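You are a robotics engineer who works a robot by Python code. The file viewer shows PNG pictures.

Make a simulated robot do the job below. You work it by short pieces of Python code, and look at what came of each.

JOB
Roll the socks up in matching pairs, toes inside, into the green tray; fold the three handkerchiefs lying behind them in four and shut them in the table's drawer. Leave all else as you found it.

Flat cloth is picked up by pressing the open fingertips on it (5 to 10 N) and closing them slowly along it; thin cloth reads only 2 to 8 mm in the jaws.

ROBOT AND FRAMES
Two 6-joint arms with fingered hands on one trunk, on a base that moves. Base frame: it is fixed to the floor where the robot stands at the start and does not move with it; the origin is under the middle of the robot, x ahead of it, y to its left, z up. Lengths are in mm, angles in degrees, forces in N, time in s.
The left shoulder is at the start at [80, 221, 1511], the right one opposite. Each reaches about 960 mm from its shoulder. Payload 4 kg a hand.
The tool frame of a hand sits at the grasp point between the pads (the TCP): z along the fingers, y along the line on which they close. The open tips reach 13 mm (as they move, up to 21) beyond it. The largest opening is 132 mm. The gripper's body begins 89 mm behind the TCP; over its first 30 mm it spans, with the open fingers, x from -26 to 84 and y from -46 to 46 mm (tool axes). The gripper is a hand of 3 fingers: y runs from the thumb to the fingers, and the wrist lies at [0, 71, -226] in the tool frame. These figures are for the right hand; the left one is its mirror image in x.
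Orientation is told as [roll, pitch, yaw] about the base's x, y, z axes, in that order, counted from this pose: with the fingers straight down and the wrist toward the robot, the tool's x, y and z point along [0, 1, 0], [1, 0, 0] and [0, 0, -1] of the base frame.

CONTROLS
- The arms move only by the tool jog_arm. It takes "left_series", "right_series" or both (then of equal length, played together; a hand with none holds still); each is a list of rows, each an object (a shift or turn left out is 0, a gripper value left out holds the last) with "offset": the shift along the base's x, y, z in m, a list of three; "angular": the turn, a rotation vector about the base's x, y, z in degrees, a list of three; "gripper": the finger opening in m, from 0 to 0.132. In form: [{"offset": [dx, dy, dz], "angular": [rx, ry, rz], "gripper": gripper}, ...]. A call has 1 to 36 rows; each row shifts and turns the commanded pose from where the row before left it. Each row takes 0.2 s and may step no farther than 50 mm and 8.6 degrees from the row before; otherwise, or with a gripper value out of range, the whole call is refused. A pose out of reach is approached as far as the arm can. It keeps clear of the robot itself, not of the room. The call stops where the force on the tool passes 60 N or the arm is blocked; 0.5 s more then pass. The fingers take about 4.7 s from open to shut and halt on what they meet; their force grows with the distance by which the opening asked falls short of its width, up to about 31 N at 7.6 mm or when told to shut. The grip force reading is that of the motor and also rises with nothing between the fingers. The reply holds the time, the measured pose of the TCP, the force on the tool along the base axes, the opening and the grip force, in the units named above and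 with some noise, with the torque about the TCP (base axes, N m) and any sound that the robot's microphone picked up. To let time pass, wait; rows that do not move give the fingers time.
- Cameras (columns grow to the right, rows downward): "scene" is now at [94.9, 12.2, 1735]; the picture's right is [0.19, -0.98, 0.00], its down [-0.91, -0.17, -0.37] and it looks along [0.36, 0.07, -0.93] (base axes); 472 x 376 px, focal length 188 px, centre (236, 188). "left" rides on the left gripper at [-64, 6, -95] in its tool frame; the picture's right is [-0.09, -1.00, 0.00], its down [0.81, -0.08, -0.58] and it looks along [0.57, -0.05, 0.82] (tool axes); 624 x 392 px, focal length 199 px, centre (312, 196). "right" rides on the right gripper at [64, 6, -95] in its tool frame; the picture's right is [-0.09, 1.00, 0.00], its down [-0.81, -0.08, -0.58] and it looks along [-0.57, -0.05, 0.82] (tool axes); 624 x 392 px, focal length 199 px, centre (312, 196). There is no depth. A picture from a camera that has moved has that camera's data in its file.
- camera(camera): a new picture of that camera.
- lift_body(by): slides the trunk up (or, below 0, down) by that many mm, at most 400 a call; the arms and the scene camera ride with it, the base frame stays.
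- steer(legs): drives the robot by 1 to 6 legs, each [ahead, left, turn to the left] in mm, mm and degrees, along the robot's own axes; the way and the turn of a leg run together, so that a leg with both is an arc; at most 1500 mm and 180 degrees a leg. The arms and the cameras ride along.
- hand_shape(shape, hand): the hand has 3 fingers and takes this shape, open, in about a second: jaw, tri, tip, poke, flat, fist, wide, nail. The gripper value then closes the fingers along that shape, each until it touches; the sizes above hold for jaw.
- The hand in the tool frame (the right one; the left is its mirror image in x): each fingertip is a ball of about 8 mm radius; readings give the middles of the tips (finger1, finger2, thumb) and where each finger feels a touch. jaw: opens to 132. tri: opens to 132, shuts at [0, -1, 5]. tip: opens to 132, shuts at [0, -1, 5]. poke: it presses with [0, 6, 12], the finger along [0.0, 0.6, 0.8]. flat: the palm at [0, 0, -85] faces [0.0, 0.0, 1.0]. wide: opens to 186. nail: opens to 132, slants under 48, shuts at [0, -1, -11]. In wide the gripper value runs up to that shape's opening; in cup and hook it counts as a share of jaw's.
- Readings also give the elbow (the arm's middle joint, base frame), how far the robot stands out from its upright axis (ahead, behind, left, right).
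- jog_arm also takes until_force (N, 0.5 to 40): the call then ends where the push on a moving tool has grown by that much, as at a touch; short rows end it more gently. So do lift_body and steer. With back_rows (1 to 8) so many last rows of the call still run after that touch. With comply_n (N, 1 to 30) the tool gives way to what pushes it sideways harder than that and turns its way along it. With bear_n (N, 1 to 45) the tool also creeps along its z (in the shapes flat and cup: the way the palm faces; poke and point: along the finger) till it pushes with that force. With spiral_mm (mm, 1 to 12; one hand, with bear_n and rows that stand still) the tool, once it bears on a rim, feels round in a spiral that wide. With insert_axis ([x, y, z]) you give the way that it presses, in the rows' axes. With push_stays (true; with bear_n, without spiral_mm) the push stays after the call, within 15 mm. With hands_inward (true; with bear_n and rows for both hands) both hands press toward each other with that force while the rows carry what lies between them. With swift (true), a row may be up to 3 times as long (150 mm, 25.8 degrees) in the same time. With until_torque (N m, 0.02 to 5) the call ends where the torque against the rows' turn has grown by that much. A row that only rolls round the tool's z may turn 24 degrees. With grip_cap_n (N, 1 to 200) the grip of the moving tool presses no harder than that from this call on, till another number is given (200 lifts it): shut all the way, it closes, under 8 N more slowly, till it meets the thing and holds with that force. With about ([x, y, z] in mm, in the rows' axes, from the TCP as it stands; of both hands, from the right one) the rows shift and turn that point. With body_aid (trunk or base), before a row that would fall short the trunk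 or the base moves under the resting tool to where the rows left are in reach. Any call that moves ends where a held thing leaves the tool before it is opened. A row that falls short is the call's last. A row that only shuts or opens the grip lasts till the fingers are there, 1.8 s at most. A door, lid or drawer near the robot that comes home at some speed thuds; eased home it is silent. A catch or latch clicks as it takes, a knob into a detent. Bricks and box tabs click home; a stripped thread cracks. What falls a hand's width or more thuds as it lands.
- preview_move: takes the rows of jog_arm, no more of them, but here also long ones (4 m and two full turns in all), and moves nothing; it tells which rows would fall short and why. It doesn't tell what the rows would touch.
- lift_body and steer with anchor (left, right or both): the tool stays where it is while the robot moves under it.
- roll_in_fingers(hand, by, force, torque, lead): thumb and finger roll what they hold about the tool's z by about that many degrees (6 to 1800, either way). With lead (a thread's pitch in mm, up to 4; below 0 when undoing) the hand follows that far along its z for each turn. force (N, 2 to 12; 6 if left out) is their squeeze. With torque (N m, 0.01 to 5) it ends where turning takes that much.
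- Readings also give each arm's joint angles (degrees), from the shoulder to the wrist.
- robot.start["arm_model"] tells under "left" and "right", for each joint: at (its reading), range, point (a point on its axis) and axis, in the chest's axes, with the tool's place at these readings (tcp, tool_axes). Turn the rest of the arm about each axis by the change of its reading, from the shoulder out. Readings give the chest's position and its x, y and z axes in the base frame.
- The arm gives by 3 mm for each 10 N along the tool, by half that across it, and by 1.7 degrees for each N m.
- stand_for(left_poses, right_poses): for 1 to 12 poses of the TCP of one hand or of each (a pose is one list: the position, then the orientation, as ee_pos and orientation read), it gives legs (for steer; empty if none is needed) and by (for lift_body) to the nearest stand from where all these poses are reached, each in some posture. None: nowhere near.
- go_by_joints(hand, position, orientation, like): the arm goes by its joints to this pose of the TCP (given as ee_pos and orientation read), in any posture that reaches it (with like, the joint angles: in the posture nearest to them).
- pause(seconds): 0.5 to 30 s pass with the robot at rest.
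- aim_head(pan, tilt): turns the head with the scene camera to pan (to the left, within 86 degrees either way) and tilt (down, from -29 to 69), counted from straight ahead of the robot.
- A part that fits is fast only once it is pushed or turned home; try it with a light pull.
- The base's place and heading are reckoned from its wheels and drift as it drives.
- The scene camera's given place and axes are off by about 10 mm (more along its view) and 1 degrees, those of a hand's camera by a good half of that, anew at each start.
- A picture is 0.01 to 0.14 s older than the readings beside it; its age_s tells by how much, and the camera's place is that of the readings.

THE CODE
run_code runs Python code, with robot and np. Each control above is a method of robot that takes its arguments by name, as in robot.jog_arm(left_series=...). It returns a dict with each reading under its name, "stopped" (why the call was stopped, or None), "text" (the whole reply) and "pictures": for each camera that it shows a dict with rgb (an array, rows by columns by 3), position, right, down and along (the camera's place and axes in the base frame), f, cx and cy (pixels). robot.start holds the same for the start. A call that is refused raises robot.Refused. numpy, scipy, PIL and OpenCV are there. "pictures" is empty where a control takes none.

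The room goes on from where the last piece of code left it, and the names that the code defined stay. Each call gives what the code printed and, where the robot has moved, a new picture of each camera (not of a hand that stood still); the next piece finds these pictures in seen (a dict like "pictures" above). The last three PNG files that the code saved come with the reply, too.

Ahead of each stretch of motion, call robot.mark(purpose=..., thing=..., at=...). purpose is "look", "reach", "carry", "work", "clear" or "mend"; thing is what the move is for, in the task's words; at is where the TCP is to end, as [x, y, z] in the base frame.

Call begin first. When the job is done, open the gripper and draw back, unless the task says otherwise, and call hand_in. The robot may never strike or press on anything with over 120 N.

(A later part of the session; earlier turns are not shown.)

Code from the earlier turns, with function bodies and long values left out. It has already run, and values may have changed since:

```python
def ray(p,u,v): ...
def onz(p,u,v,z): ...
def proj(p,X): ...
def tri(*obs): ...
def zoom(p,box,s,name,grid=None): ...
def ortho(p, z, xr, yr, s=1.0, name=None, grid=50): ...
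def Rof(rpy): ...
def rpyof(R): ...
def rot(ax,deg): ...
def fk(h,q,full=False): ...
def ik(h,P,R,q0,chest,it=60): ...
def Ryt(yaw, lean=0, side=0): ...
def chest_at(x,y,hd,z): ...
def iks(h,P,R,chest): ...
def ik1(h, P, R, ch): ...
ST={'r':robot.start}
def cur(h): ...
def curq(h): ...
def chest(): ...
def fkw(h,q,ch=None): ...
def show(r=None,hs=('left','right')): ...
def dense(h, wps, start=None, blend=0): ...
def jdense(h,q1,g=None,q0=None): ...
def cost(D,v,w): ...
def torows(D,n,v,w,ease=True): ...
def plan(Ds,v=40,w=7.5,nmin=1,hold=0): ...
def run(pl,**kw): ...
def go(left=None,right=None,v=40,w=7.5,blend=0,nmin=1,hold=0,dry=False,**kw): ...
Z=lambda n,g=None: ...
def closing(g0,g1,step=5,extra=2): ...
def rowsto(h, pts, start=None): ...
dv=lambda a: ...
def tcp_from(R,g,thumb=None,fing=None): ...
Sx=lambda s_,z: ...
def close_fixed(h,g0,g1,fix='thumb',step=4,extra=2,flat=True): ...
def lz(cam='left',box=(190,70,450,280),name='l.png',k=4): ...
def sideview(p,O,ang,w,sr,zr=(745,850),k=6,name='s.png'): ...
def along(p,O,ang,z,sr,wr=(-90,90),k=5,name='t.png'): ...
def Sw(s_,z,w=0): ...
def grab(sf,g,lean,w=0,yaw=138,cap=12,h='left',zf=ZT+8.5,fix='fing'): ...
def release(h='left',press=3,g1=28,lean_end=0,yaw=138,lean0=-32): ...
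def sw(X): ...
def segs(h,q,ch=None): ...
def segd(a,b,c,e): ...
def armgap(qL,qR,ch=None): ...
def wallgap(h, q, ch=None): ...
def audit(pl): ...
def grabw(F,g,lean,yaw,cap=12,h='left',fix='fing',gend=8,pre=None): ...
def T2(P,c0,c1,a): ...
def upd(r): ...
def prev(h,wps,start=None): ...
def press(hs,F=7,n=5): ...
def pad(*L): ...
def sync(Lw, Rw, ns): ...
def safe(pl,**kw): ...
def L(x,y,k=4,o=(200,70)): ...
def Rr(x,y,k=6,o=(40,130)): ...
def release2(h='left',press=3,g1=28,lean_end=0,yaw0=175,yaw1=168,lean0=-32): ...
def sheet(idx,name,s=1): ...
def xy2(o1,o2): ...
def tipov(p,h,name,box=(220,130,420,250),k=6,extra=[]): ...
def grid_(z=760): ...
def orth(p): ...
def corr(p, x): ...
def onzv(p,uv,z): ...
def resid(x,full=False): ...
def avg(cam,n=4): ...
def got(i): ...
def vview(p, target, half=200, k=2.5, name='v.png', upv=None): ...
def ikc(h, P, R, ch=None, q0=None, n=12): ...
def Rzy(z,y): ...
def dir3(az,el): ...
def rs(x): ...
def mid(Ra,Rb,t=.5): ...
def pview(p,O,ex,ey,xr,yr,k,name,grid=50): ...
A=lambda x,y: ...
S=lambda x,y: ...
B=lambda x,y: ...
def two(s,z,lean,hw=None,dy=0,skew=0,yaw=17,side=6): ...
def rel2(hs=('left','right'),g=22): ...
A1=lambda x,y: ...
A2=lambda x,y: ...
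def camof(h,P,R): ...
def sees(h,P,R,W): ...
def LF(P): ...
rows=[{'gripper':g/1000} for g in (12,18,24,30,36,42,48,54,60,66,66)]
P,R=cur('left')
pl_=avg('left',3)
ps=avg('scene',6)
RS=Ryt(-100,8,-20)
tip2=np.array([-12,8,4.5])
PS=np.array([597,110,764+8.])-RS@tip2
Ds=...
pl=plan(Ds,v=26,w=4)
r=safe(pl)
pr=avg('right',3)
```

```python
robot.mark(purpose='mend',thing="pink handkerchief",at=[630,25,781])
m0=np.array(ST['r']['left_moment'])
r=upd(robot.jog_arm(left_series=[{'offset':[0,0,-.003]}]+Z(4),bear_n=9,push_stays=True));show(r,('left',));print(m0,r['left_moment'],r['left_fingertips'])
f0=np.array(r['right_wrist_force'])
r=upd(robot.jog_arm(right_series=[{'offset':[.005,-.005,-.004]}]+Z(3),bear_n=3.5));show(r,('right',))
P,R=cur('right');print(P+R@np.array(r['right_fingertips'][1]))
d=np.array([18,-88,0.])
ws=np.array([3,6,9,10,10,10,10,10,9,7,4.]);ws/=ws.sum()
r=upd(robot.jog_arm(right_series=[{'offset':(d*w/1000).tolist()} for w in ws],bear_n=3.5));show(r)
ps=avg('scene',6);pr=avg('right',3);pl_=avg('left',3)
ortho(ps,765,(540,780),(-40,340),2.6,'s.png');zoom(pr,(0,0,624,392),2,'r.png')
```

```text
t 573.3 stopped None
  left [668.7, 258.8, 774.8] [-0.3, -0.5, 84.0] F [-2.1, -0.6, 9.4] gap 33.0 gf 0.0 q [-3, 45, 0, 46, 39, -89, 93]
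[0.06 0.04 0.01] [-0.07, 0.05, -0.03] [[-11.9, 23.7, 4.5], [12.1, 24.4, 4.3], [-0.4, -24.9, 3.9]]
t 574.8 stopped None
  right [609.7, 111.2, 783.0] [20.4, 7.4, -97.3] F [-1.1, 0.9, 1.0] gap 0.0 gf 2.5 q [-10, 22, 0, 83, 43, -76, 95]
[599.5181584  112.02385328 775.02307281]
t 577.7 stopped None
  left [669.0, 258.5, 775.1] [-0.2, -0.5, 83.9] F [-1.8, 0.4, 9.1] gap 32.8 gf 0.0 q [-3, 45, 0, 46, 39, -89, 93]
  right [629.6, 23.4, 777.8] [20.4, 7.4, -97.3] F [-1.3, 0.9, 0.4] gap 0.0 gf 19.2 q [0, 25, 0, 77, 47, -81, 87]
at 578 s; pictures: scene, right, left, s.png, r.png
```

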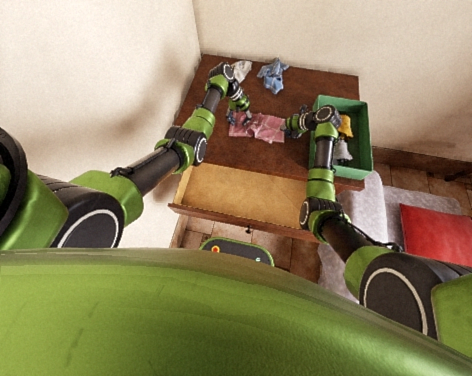

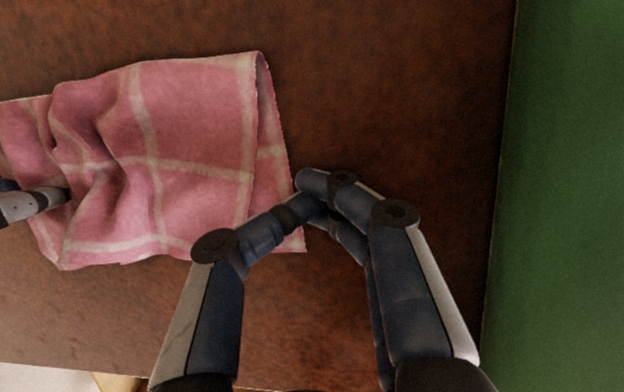

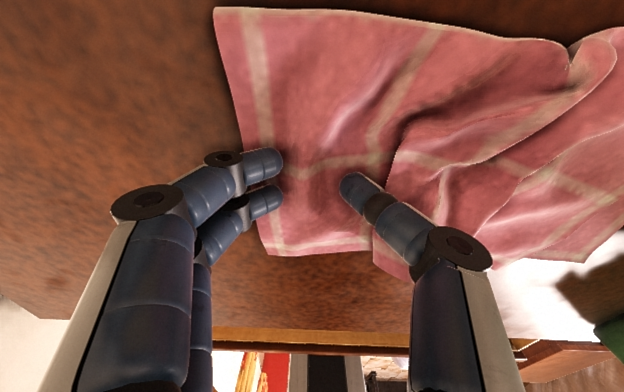

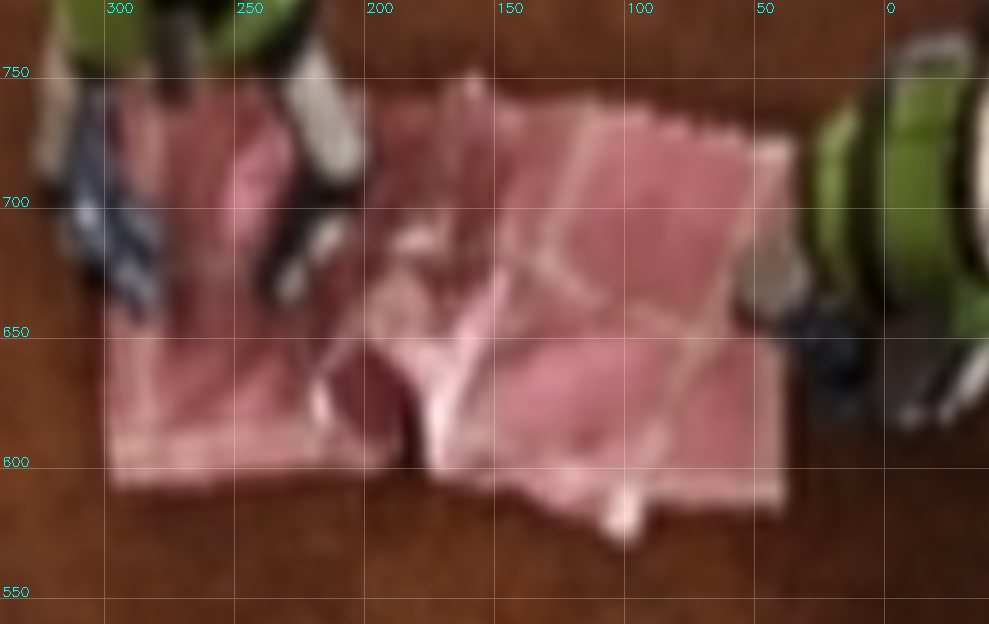

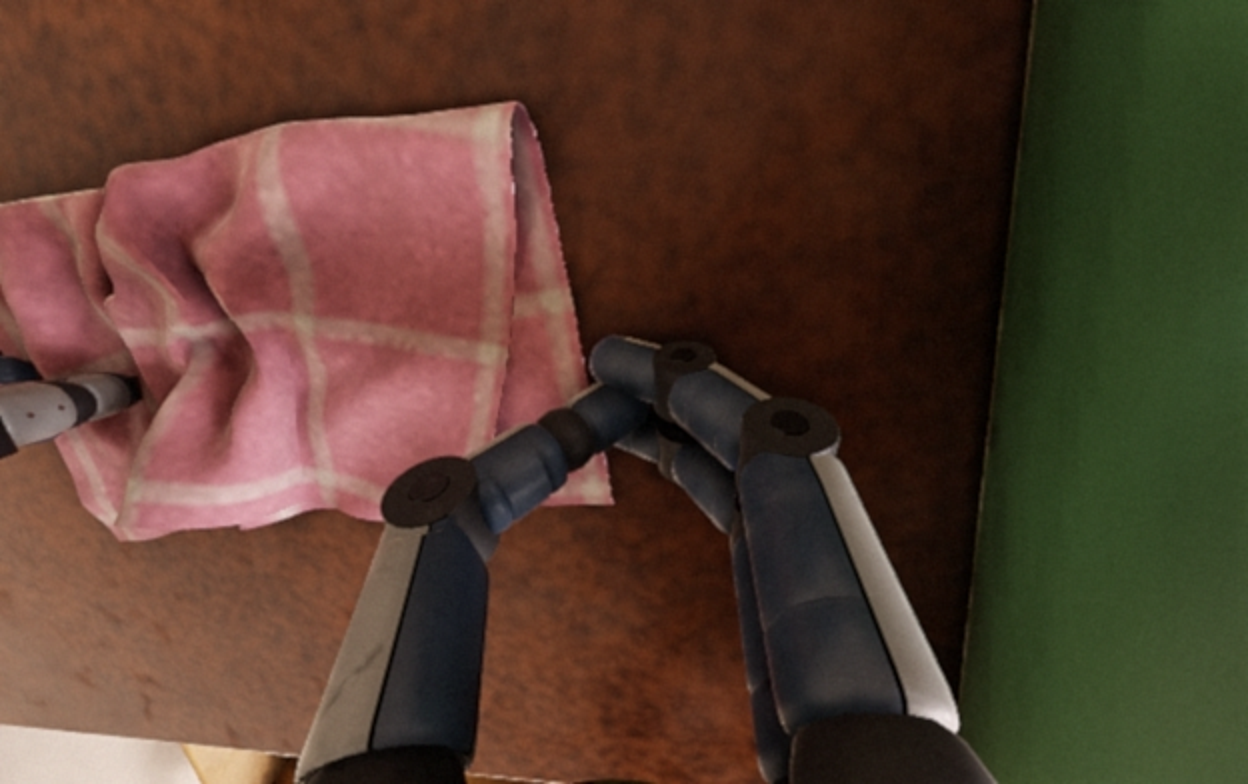

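```python
robot.mark(purpose='mend',thing="pink handkerchief",at=[630,25,778])
r=go(right=[(np.array([624,48,790.]),None,None),(np.array([613,100,790.]),None,None),(np.array([611,110,779.]),None,None)],v=22,blend=8)
for k in range(3):
    r=upd(robot.jog_arm(right_series=Z(3),bear_n=4.5))
    if r['right_wrist_force'][2]>3: break
show(r,('right',));P,R=cur('right');print(P+R@np.array(r['right_fingertips'][1]))
assert r['right_wrist_force'][2]>3
d=np.array([17,-86,0.])
ws=np.array([3,6,9,10,10,10,10,10,9,7,4.]);ws/=ws.sum()
r=upd(robot.jog_arm(right_series=[{'offset':(d*w/1000).tolist()} for w in ws],bear_n=4));show(r)
ps=avg('scene',6);pr=avg('right',3);pl_=avg('left',3)
ortho(ps,765,(540,780),(-40,340),2.6,'s.png');zoom(pr,(0,0,624,392),2,'r.png')
```

```text
t 583.0 stopped None
  right [612.1, 109.7, 776.8] [20.4, 7.4, -97.3] F [-1.8, 0.3, 3.8] gap 0.0 gf 31.2 q [-10, 22, 0, 81, 43, -75, 94]
[602.90768171 114.28575423 769.40526251]
t 585.7 stopped None
  left [669.1, 259.2, 775.0] [-0.3, -0.6, 83.9] F [-1.0, -0.5, 8.7] gap 33.2 gf 0.1 q [-3, 45, 0, 46, 39, -89, 93]
  right [630.7, 24.9, 773.0] [20.3, 7.6, -97.2] F [-1.0, 1.5, 3.1] gap 0.0 gf 30.9 q [0, 25, 0, 76, 47, -80, 86]
at 587 s; pictures: scene, right, s.png, r.png
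```

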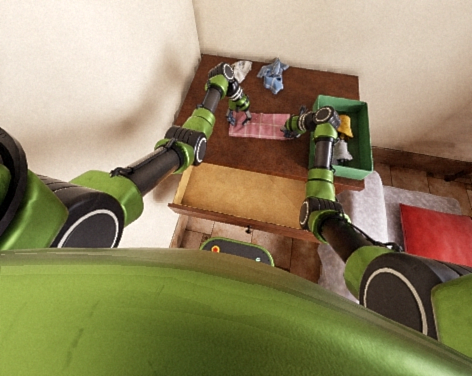

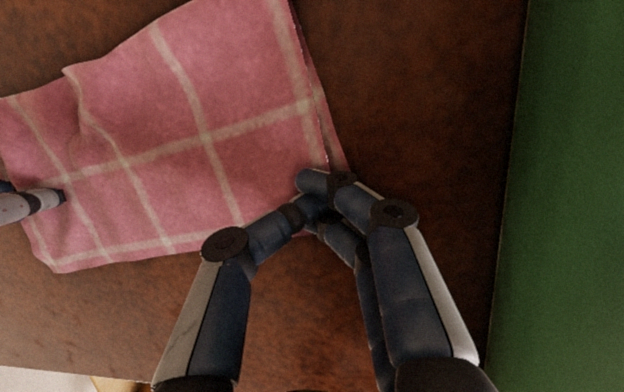

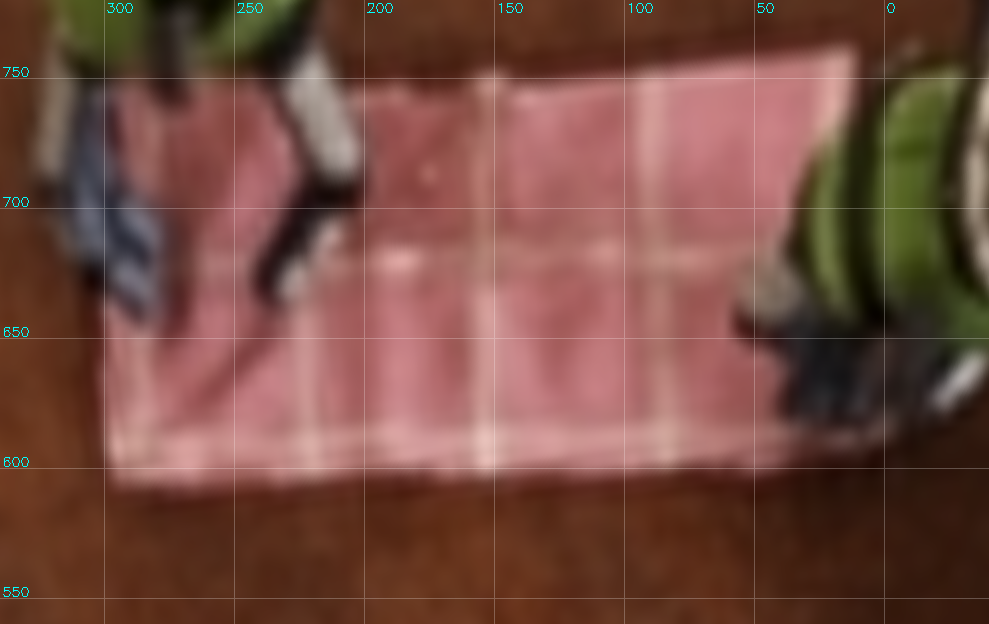

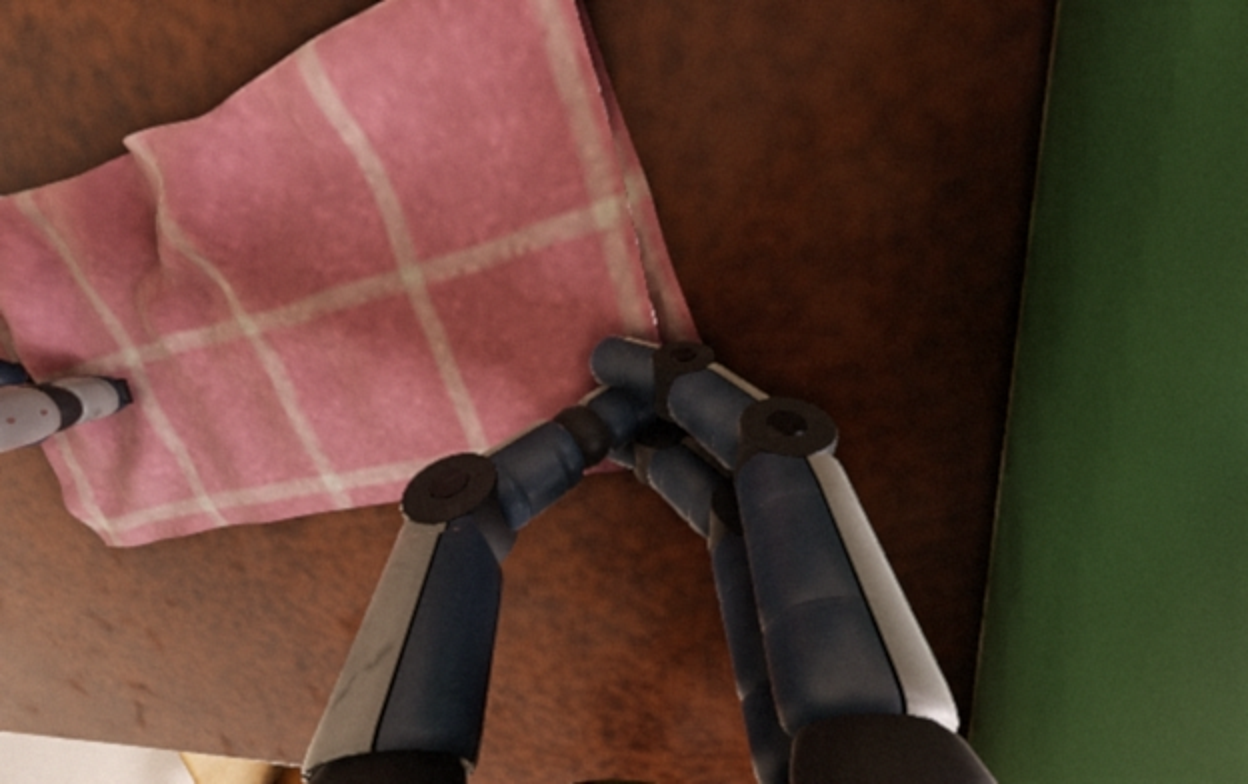

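```python
r=upd(robot.jog_arm(right_series=[{'offset':[.001,-.004,0]},{'offset':[0,-.005,0]},{'offset':[0,0,0]}],bear_n=4));show(r,('right',))
robot.mark(purpose='reach',thing="pink handkerchief",at=[678,152,790])
P,R=cur('right');PL,_=cur('left')
RP=Ryt(-105,14,-32)
Ds={'right':dense('right',[(P+[-3,0,25],None,None),(np.array([500.,0,880]),RP,40)],blend=12),
    'left':dense('left',[(PL+[0,0,18],None,None),(np.array([677,160,803.]),Ryt(92,-.6,0),80)],blend=10)}
pl=plan(Ds,v=24,w=4);r=safe(pl);show(r)
ps=avg('scene',6);pr=avg('right',3);pl_=avg('left',3)
ortho(ps,765,(540,780),(-40,340),2.6,'s.png');ortho(pl_,763,(540,780),(-40,340),2.6,'l.png');ortho(pr,763,(540,780),(-40,340),2.6,'r.png')
```

```text
t 590.2 stopped None
  right [631.8, 15.6, 772.2] [20.3, 7.6, -97.3] F [-1.3, 1.9, 3.2] gap 0.0 gf 31.6 q [1, 26, 0, 75, 47, -81, 85]
rows 9 min arm gap 150 (row 5), wall gap 151, min z L 782 R 783
t 592.7 stopped None
  left [676.2, 160.6, 798.1] [0.4, -0.8, 92.1] F [0.0, 0.0, -0.4] gap 78.5 gf 0.1 q [-12, 51, 0, 39, 38, -78, 106]
  right [500.0, 0.5, 879.1] [32.7, 11.8, -97.5] F [-0.9, 0.7, 0.8] gap 38.5 gf 0.0 q [6, 3, 0, 120, 52, -88, 92]
at 593 s; pictures: scene, right, left, s.png, l.png, r.png
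```

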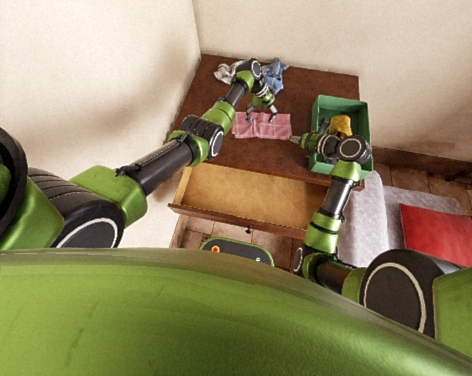

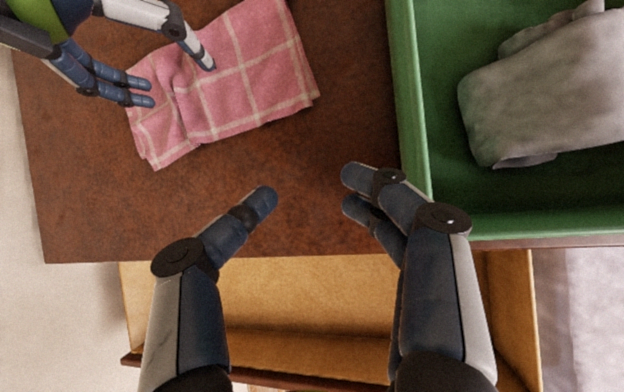

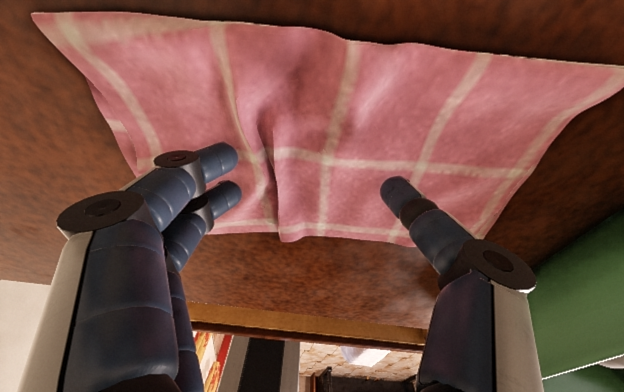

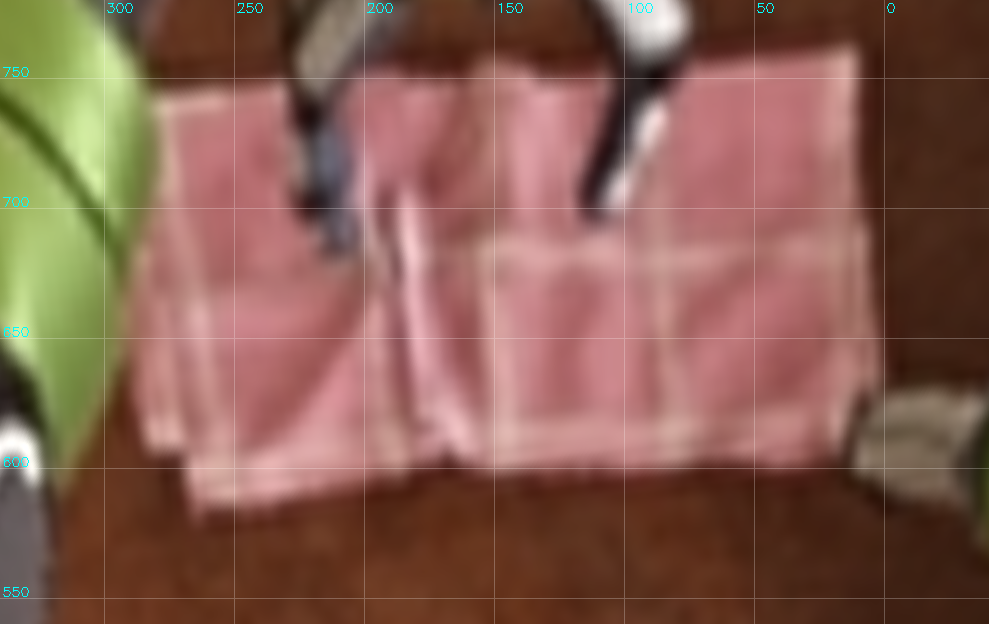

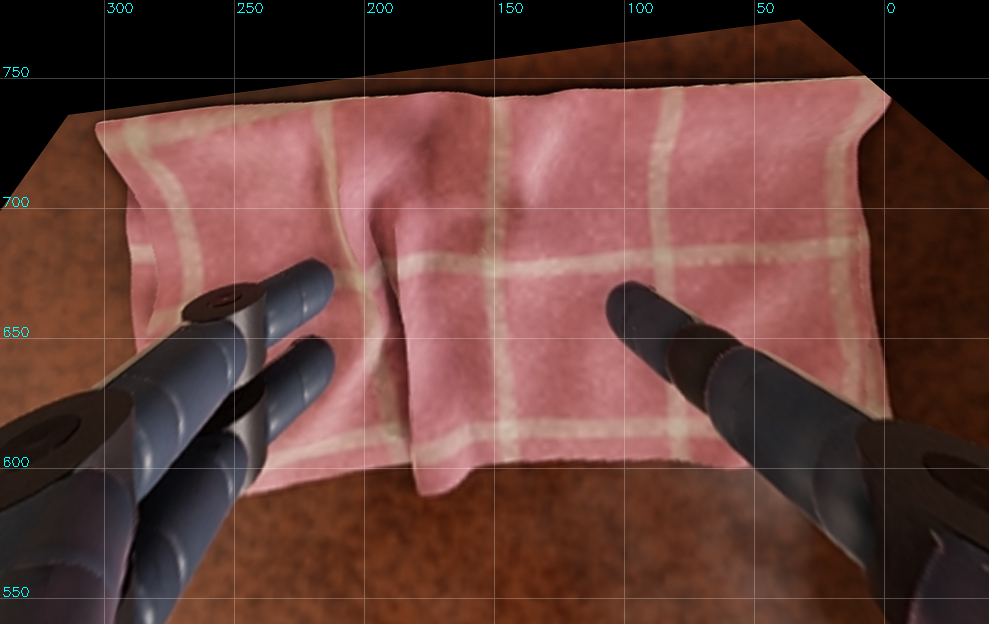

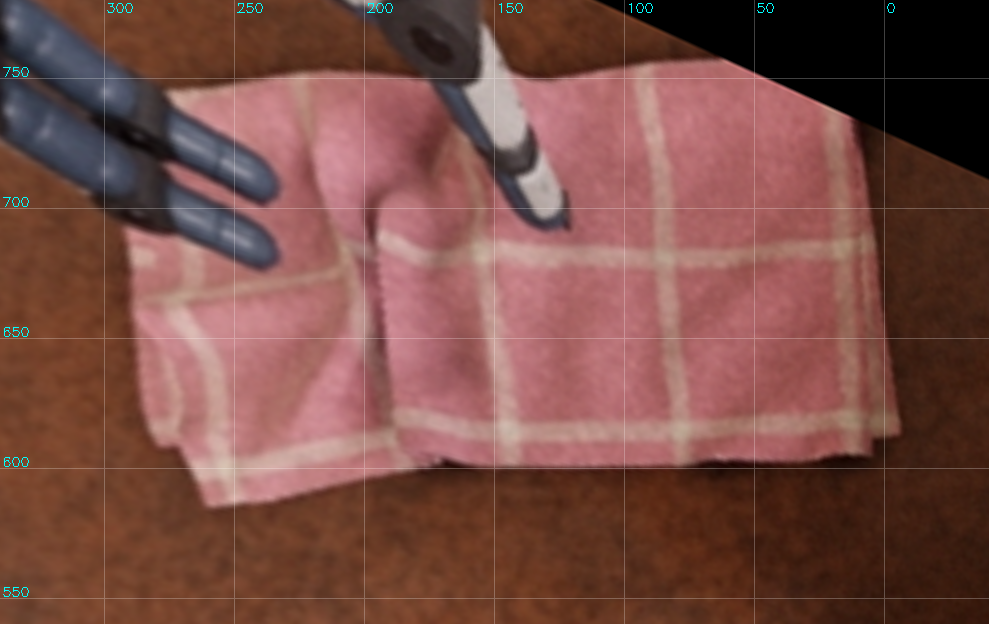

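```python
def loadY(h,m0):
    r=ST['r'];P,R=cur(h);m=np.array(r[h+'_moment'])-m0;F=r[h+'_wrist_force'][2]
    c=np.array([-m[1],m[0],0])/max(F,1)*1000
    return F,(R.T@c).round(0)[:2]
robot.mark(purpose='mend',thing="pink handkerchief",at=[643,176,775])
m0=np.array(ST['r']['left_moment'])
r=go(left=[(np.array([645,164,792.]),Ryt(92,-1.0,0),80),(np.array([643,165,777.]),Ryt(92,-1.0,0),80)],v=12,w=2,blend=5)
r=press(['left'],7,3);show(r,('left',));print(m0,r['left_moment'],loadY('left',m0),r['left_fingertips'])
```

```text
t 595.6 stopped None
  left [643.3, 164.2, 774.3] [-0.2, -0.5, 92.0] F [-1.8, 0.8, 9.3] gap 79.2 gf 0.1 q [-12, 42, 0, 52, 37, -80, 108]
[-0.03  0.01  0.02] [-0.22, 0.05, -0.02] (9.3, array([  5., -20.])) [[-13.1, 47.8, 6.0], [11.3, 48.4, 5.4], [0.3, -49.3, 4.1]]
at 596 s; pictures: scene, left
```

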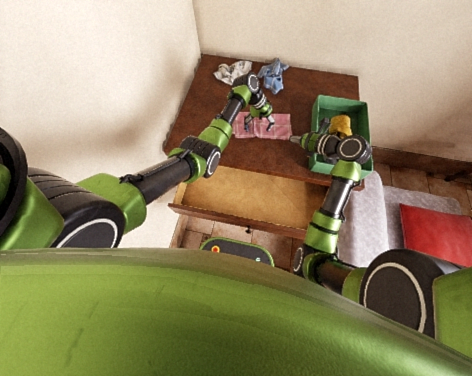

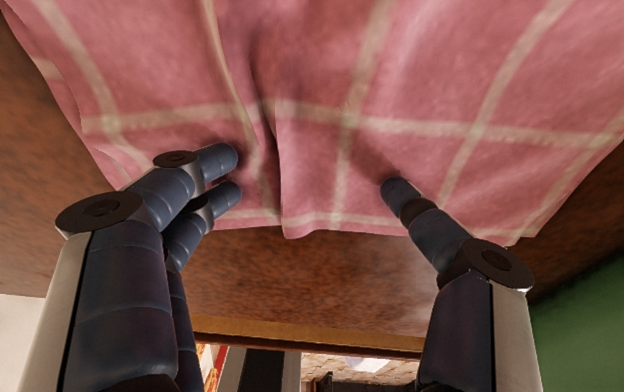

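```python
rows=[{'gripper':g/1000,'offset':[0.0003,.003,0]} for g in (86,92,98,104,110)]+[{'gripper':.110}]*2
r=upd(robot.jog_arm(left_series=rows,bear_n=7));r=upd(robot.jog_arm(left_series=Z(2),bear_n=7));show(r,('left',));print(loadY('left',m0),r['left_fingertips'])
ps=avg('scene',6);pr=avg('right',3);pl_=avg('left',3)
ortho(ps,765,(540,780),(-40,340),2.6,'s.png');ortho(pr,763,(540,780),(-40,340),2.6,'r.png')
```

```text
t 598.3 stopped None
  left [644.8, 179.4, 774.4] [-0.2, -0.3, 92.1] F [0.1, 0.5, 6.7] gap 90.2 gf 1.2 q [-11, 41, 0, 53, 38, -81, 107]
(6.7, array([ -1., -19.])) [[-12.0, 48.8, 4.8], [11.8, 55.2, 5.3], [-0.3, -53.3, 4.5]]
at 598 s; pictures: scene, left, s.png, r.png
```

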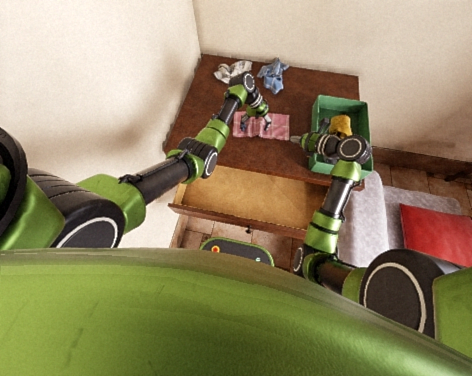

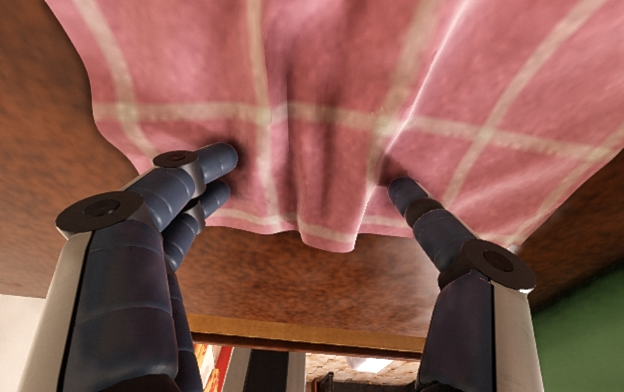

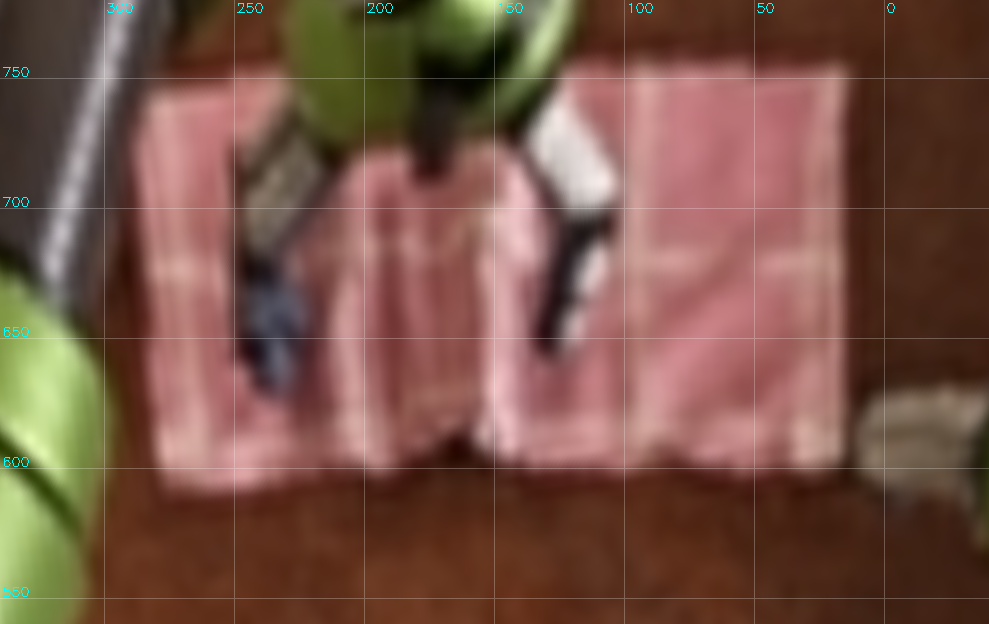

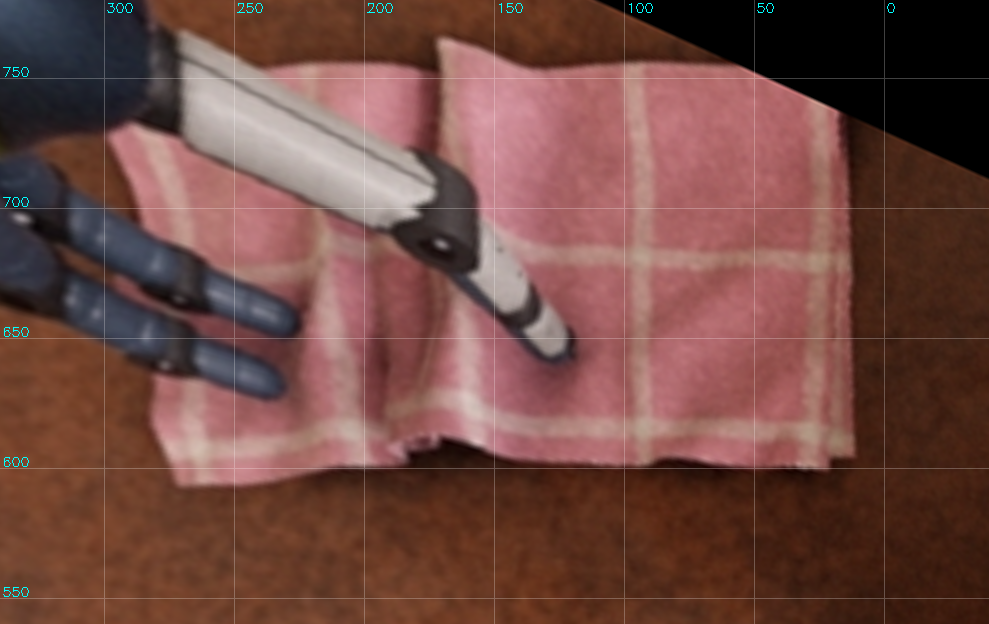

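```python
robot.mark(purpose='reach',thing="pink handkerchief",at=[677,154,774])
P,R=cur('left')
r=upd(robot.jog_arm(left_series=[{'offset':[0,0,.010],'gripper':.090},{'offset':[0,0,.016]},{'offset':[.010,-.006,.008]}]))
m0=np.array(r['left_moment'])
r=go(left=[(np.array([673,157,804.]),Ryt(92,-.5,0),90),(np.array([677,154,777.]),Ryt(92,-.5,0),90)],v=14,w=2,blend=8)
r=press(['left'],13,3);show(r,('left',));print(m0,r['left_moment'],loadY('left',m0),r['left_fingertips'])
pr=avg('right',3);pl_=avg('left',3)
ortho(pr,763,(540,780),(-40,340),2.6,'r.png');zoom(pl_,(0,0,624,392),2,'l.png')
```

```text
t 602.7 stopped None
  left [678.4, 153.3, 773.7] [-0.3, -0.3, 92.1] F [-3.1, 1.7, 16.2] gap 90.2 gf 0.1 q [-12, 54, 0, 29, 39, -72, 101]
[ 0.   -0.01  0.01] [-0.06, 0.1, 0.01] (16.2, array([ 7., -3.])) [[-11.7, 54.1, 4.1], [12.1, 53.7, 4.7], [-0.6, -54.1, 4.1]]
at 603 s; pictures: scene, left, r.png, l.png
```

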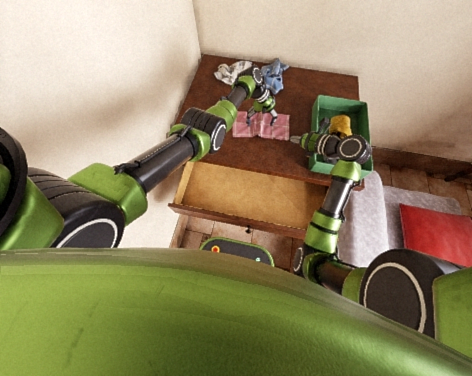

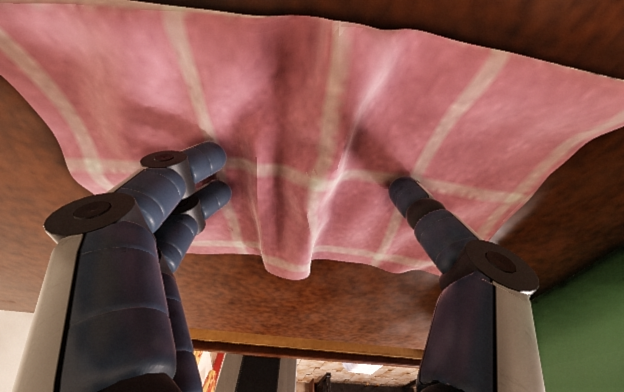

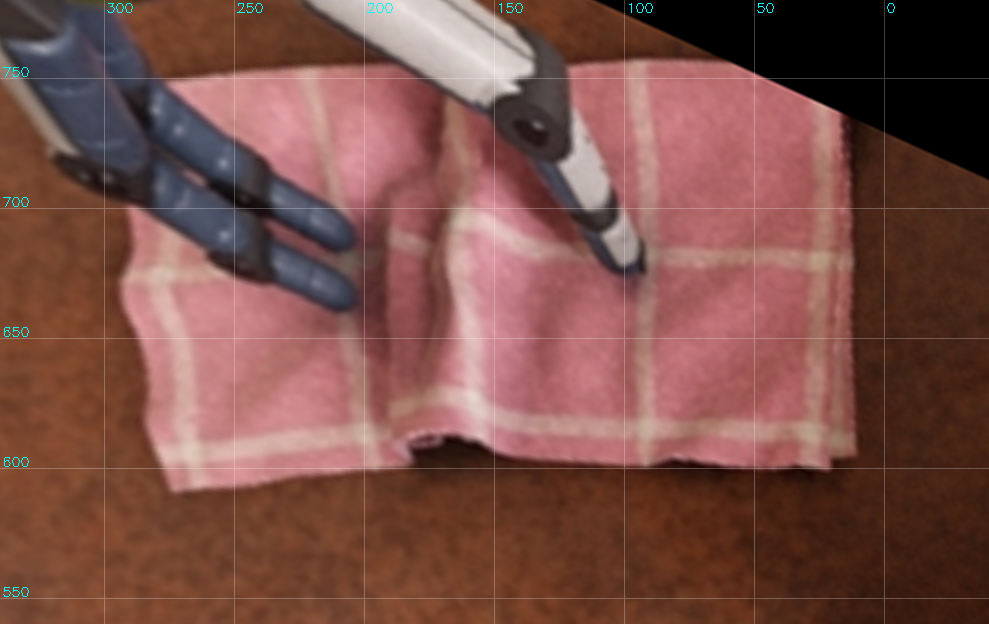

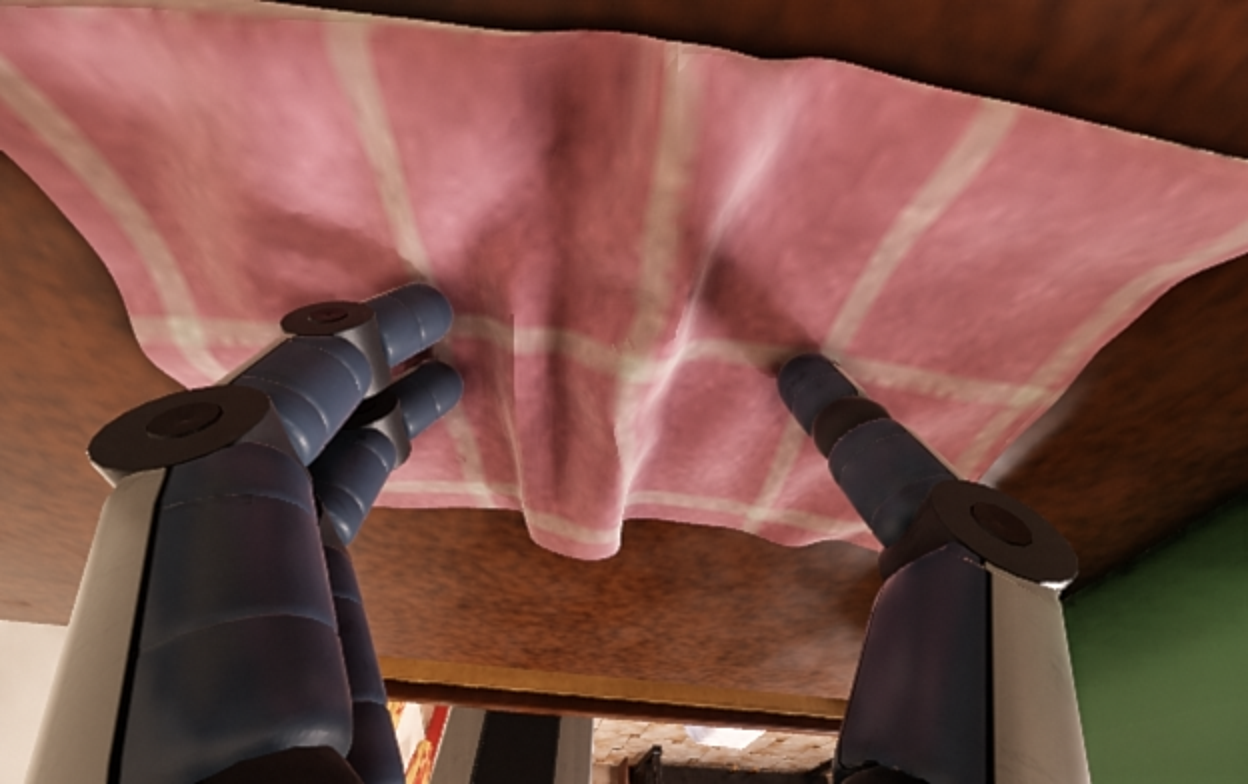

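```python
robot.mark(purpose='work',thing="pink handkerchief",at=[678,153,773])
r=upd(robot.jog_arm(left_series=closing(90,45,5,1),bear_n=12,grip_cap_n=24));show(r,('left',));print(loadY('left',m0),r['left_fingertips'])
pr=avg('right',3);pl_=avg('left',3)
ortho(pr,763,(540,780),(-40,340),2.6,'r.png');zoom(pl_,(0,0,624,392),2,'l.png')
```

```text
t 608.2 stopped None
  left [678.3, 154.5, 770.0] [-0.2, -0.6, 92.2] F [0.5, 1.8, 7.4] gap 27.5 gf 7.0 q [-12, 53, 0, 30, 39, -72, 101]
(7.4, array([22., 14.])) [[-12.4, 13.1, 1.2], [11.0, 12.8, 1.2], [-0.4, -9.9, -1.7]]
at 609 s; pictures: scene, left, r.png, l.png
```

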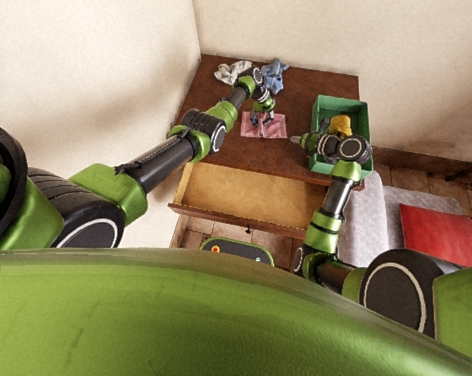

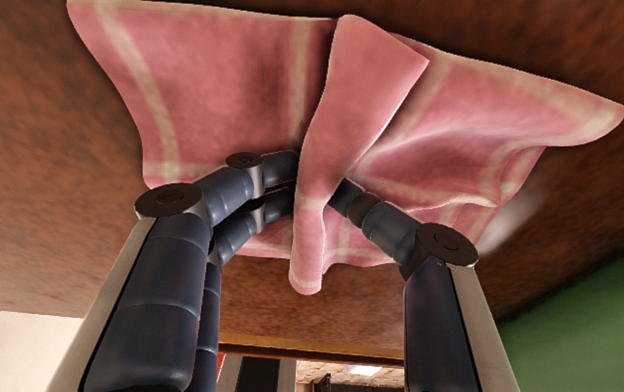

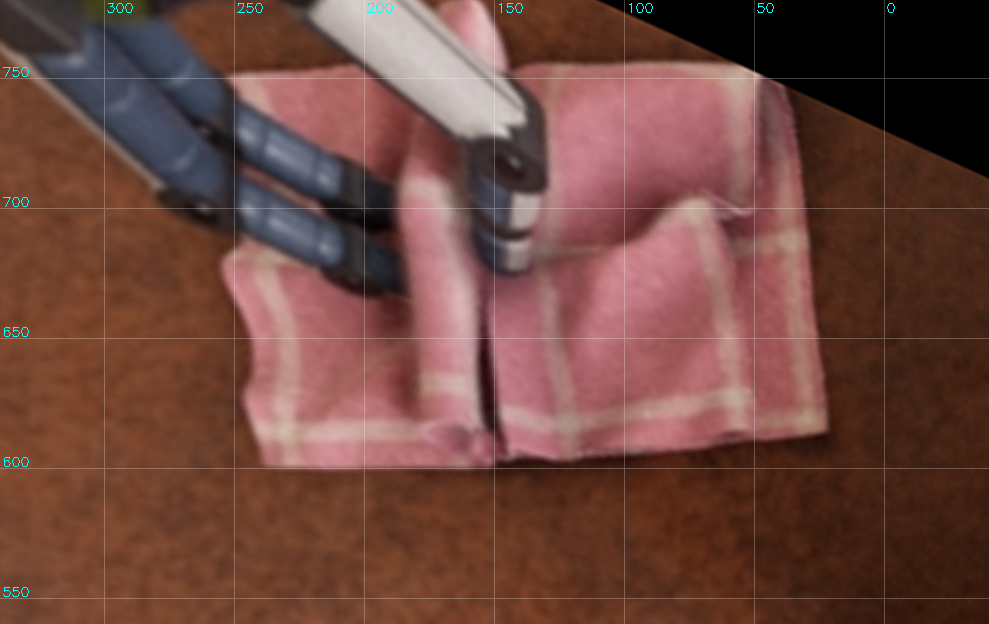

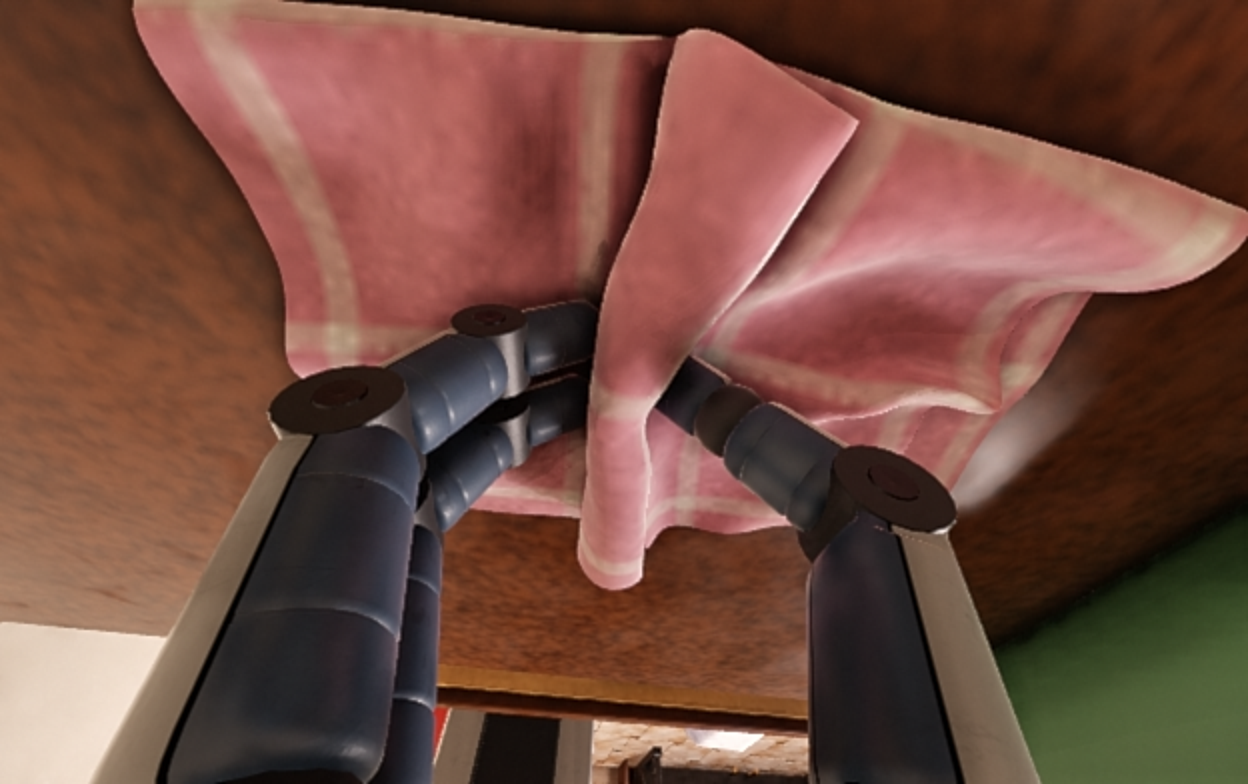

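```python
robot.mark(purpose='mend',thing="pink handkerchief",at=[640,72,776])
RS=Ryt(-100,18,-20);tip2=np.array([-12,3,3.7])
PS=np.array([636,72,769.5])-RS@tip2;print(PS,ikc('right',PS,RS))
# left: unload and open where it stands, then rise clear of the ridge
Lr=[{'offset':[0,0,.006],'gripper':.045},{'offset':[0,0,.004],'gripper':.060},{'offset':[0,0,.003],'gripper':.075},{'offset':[0,0,.006],'gripper':.090},{'offset':[0,0,.016]},{'offset':[0,0,.022]},{'offset':[0,.006,.016]}]
r=upd(robot.jog_arm(left_series=Lr));show(r,('left',))
pr=avg('right',3);pl_=avg('left',3);ps=avg('scene',4)
ortho(pr,763,(540,780),(-40,340),2.6,'r.png');ortho(pl_,763,(540,780),(-40,340),2.6,'l.png');ortho(ps,765,(540,780),(-40,340),2.6,'s.png')
```

```text
[645.9043973   71.98977072 777.78207761] ([-2, 28, 0, 68, 57, -78, 82], True, 27)
t 610.6 stopped None
  left [676.2, 160.7, 840.7] [-0.2, -0.6, 92.1] F [0.5, -0.4, -0.2] gap 89.5 gf 0.0 q [-12, 50, 0, 49, 37, -84, 110]
at 611 s; pictures: scene, left, r.png, l.png, s.png
```

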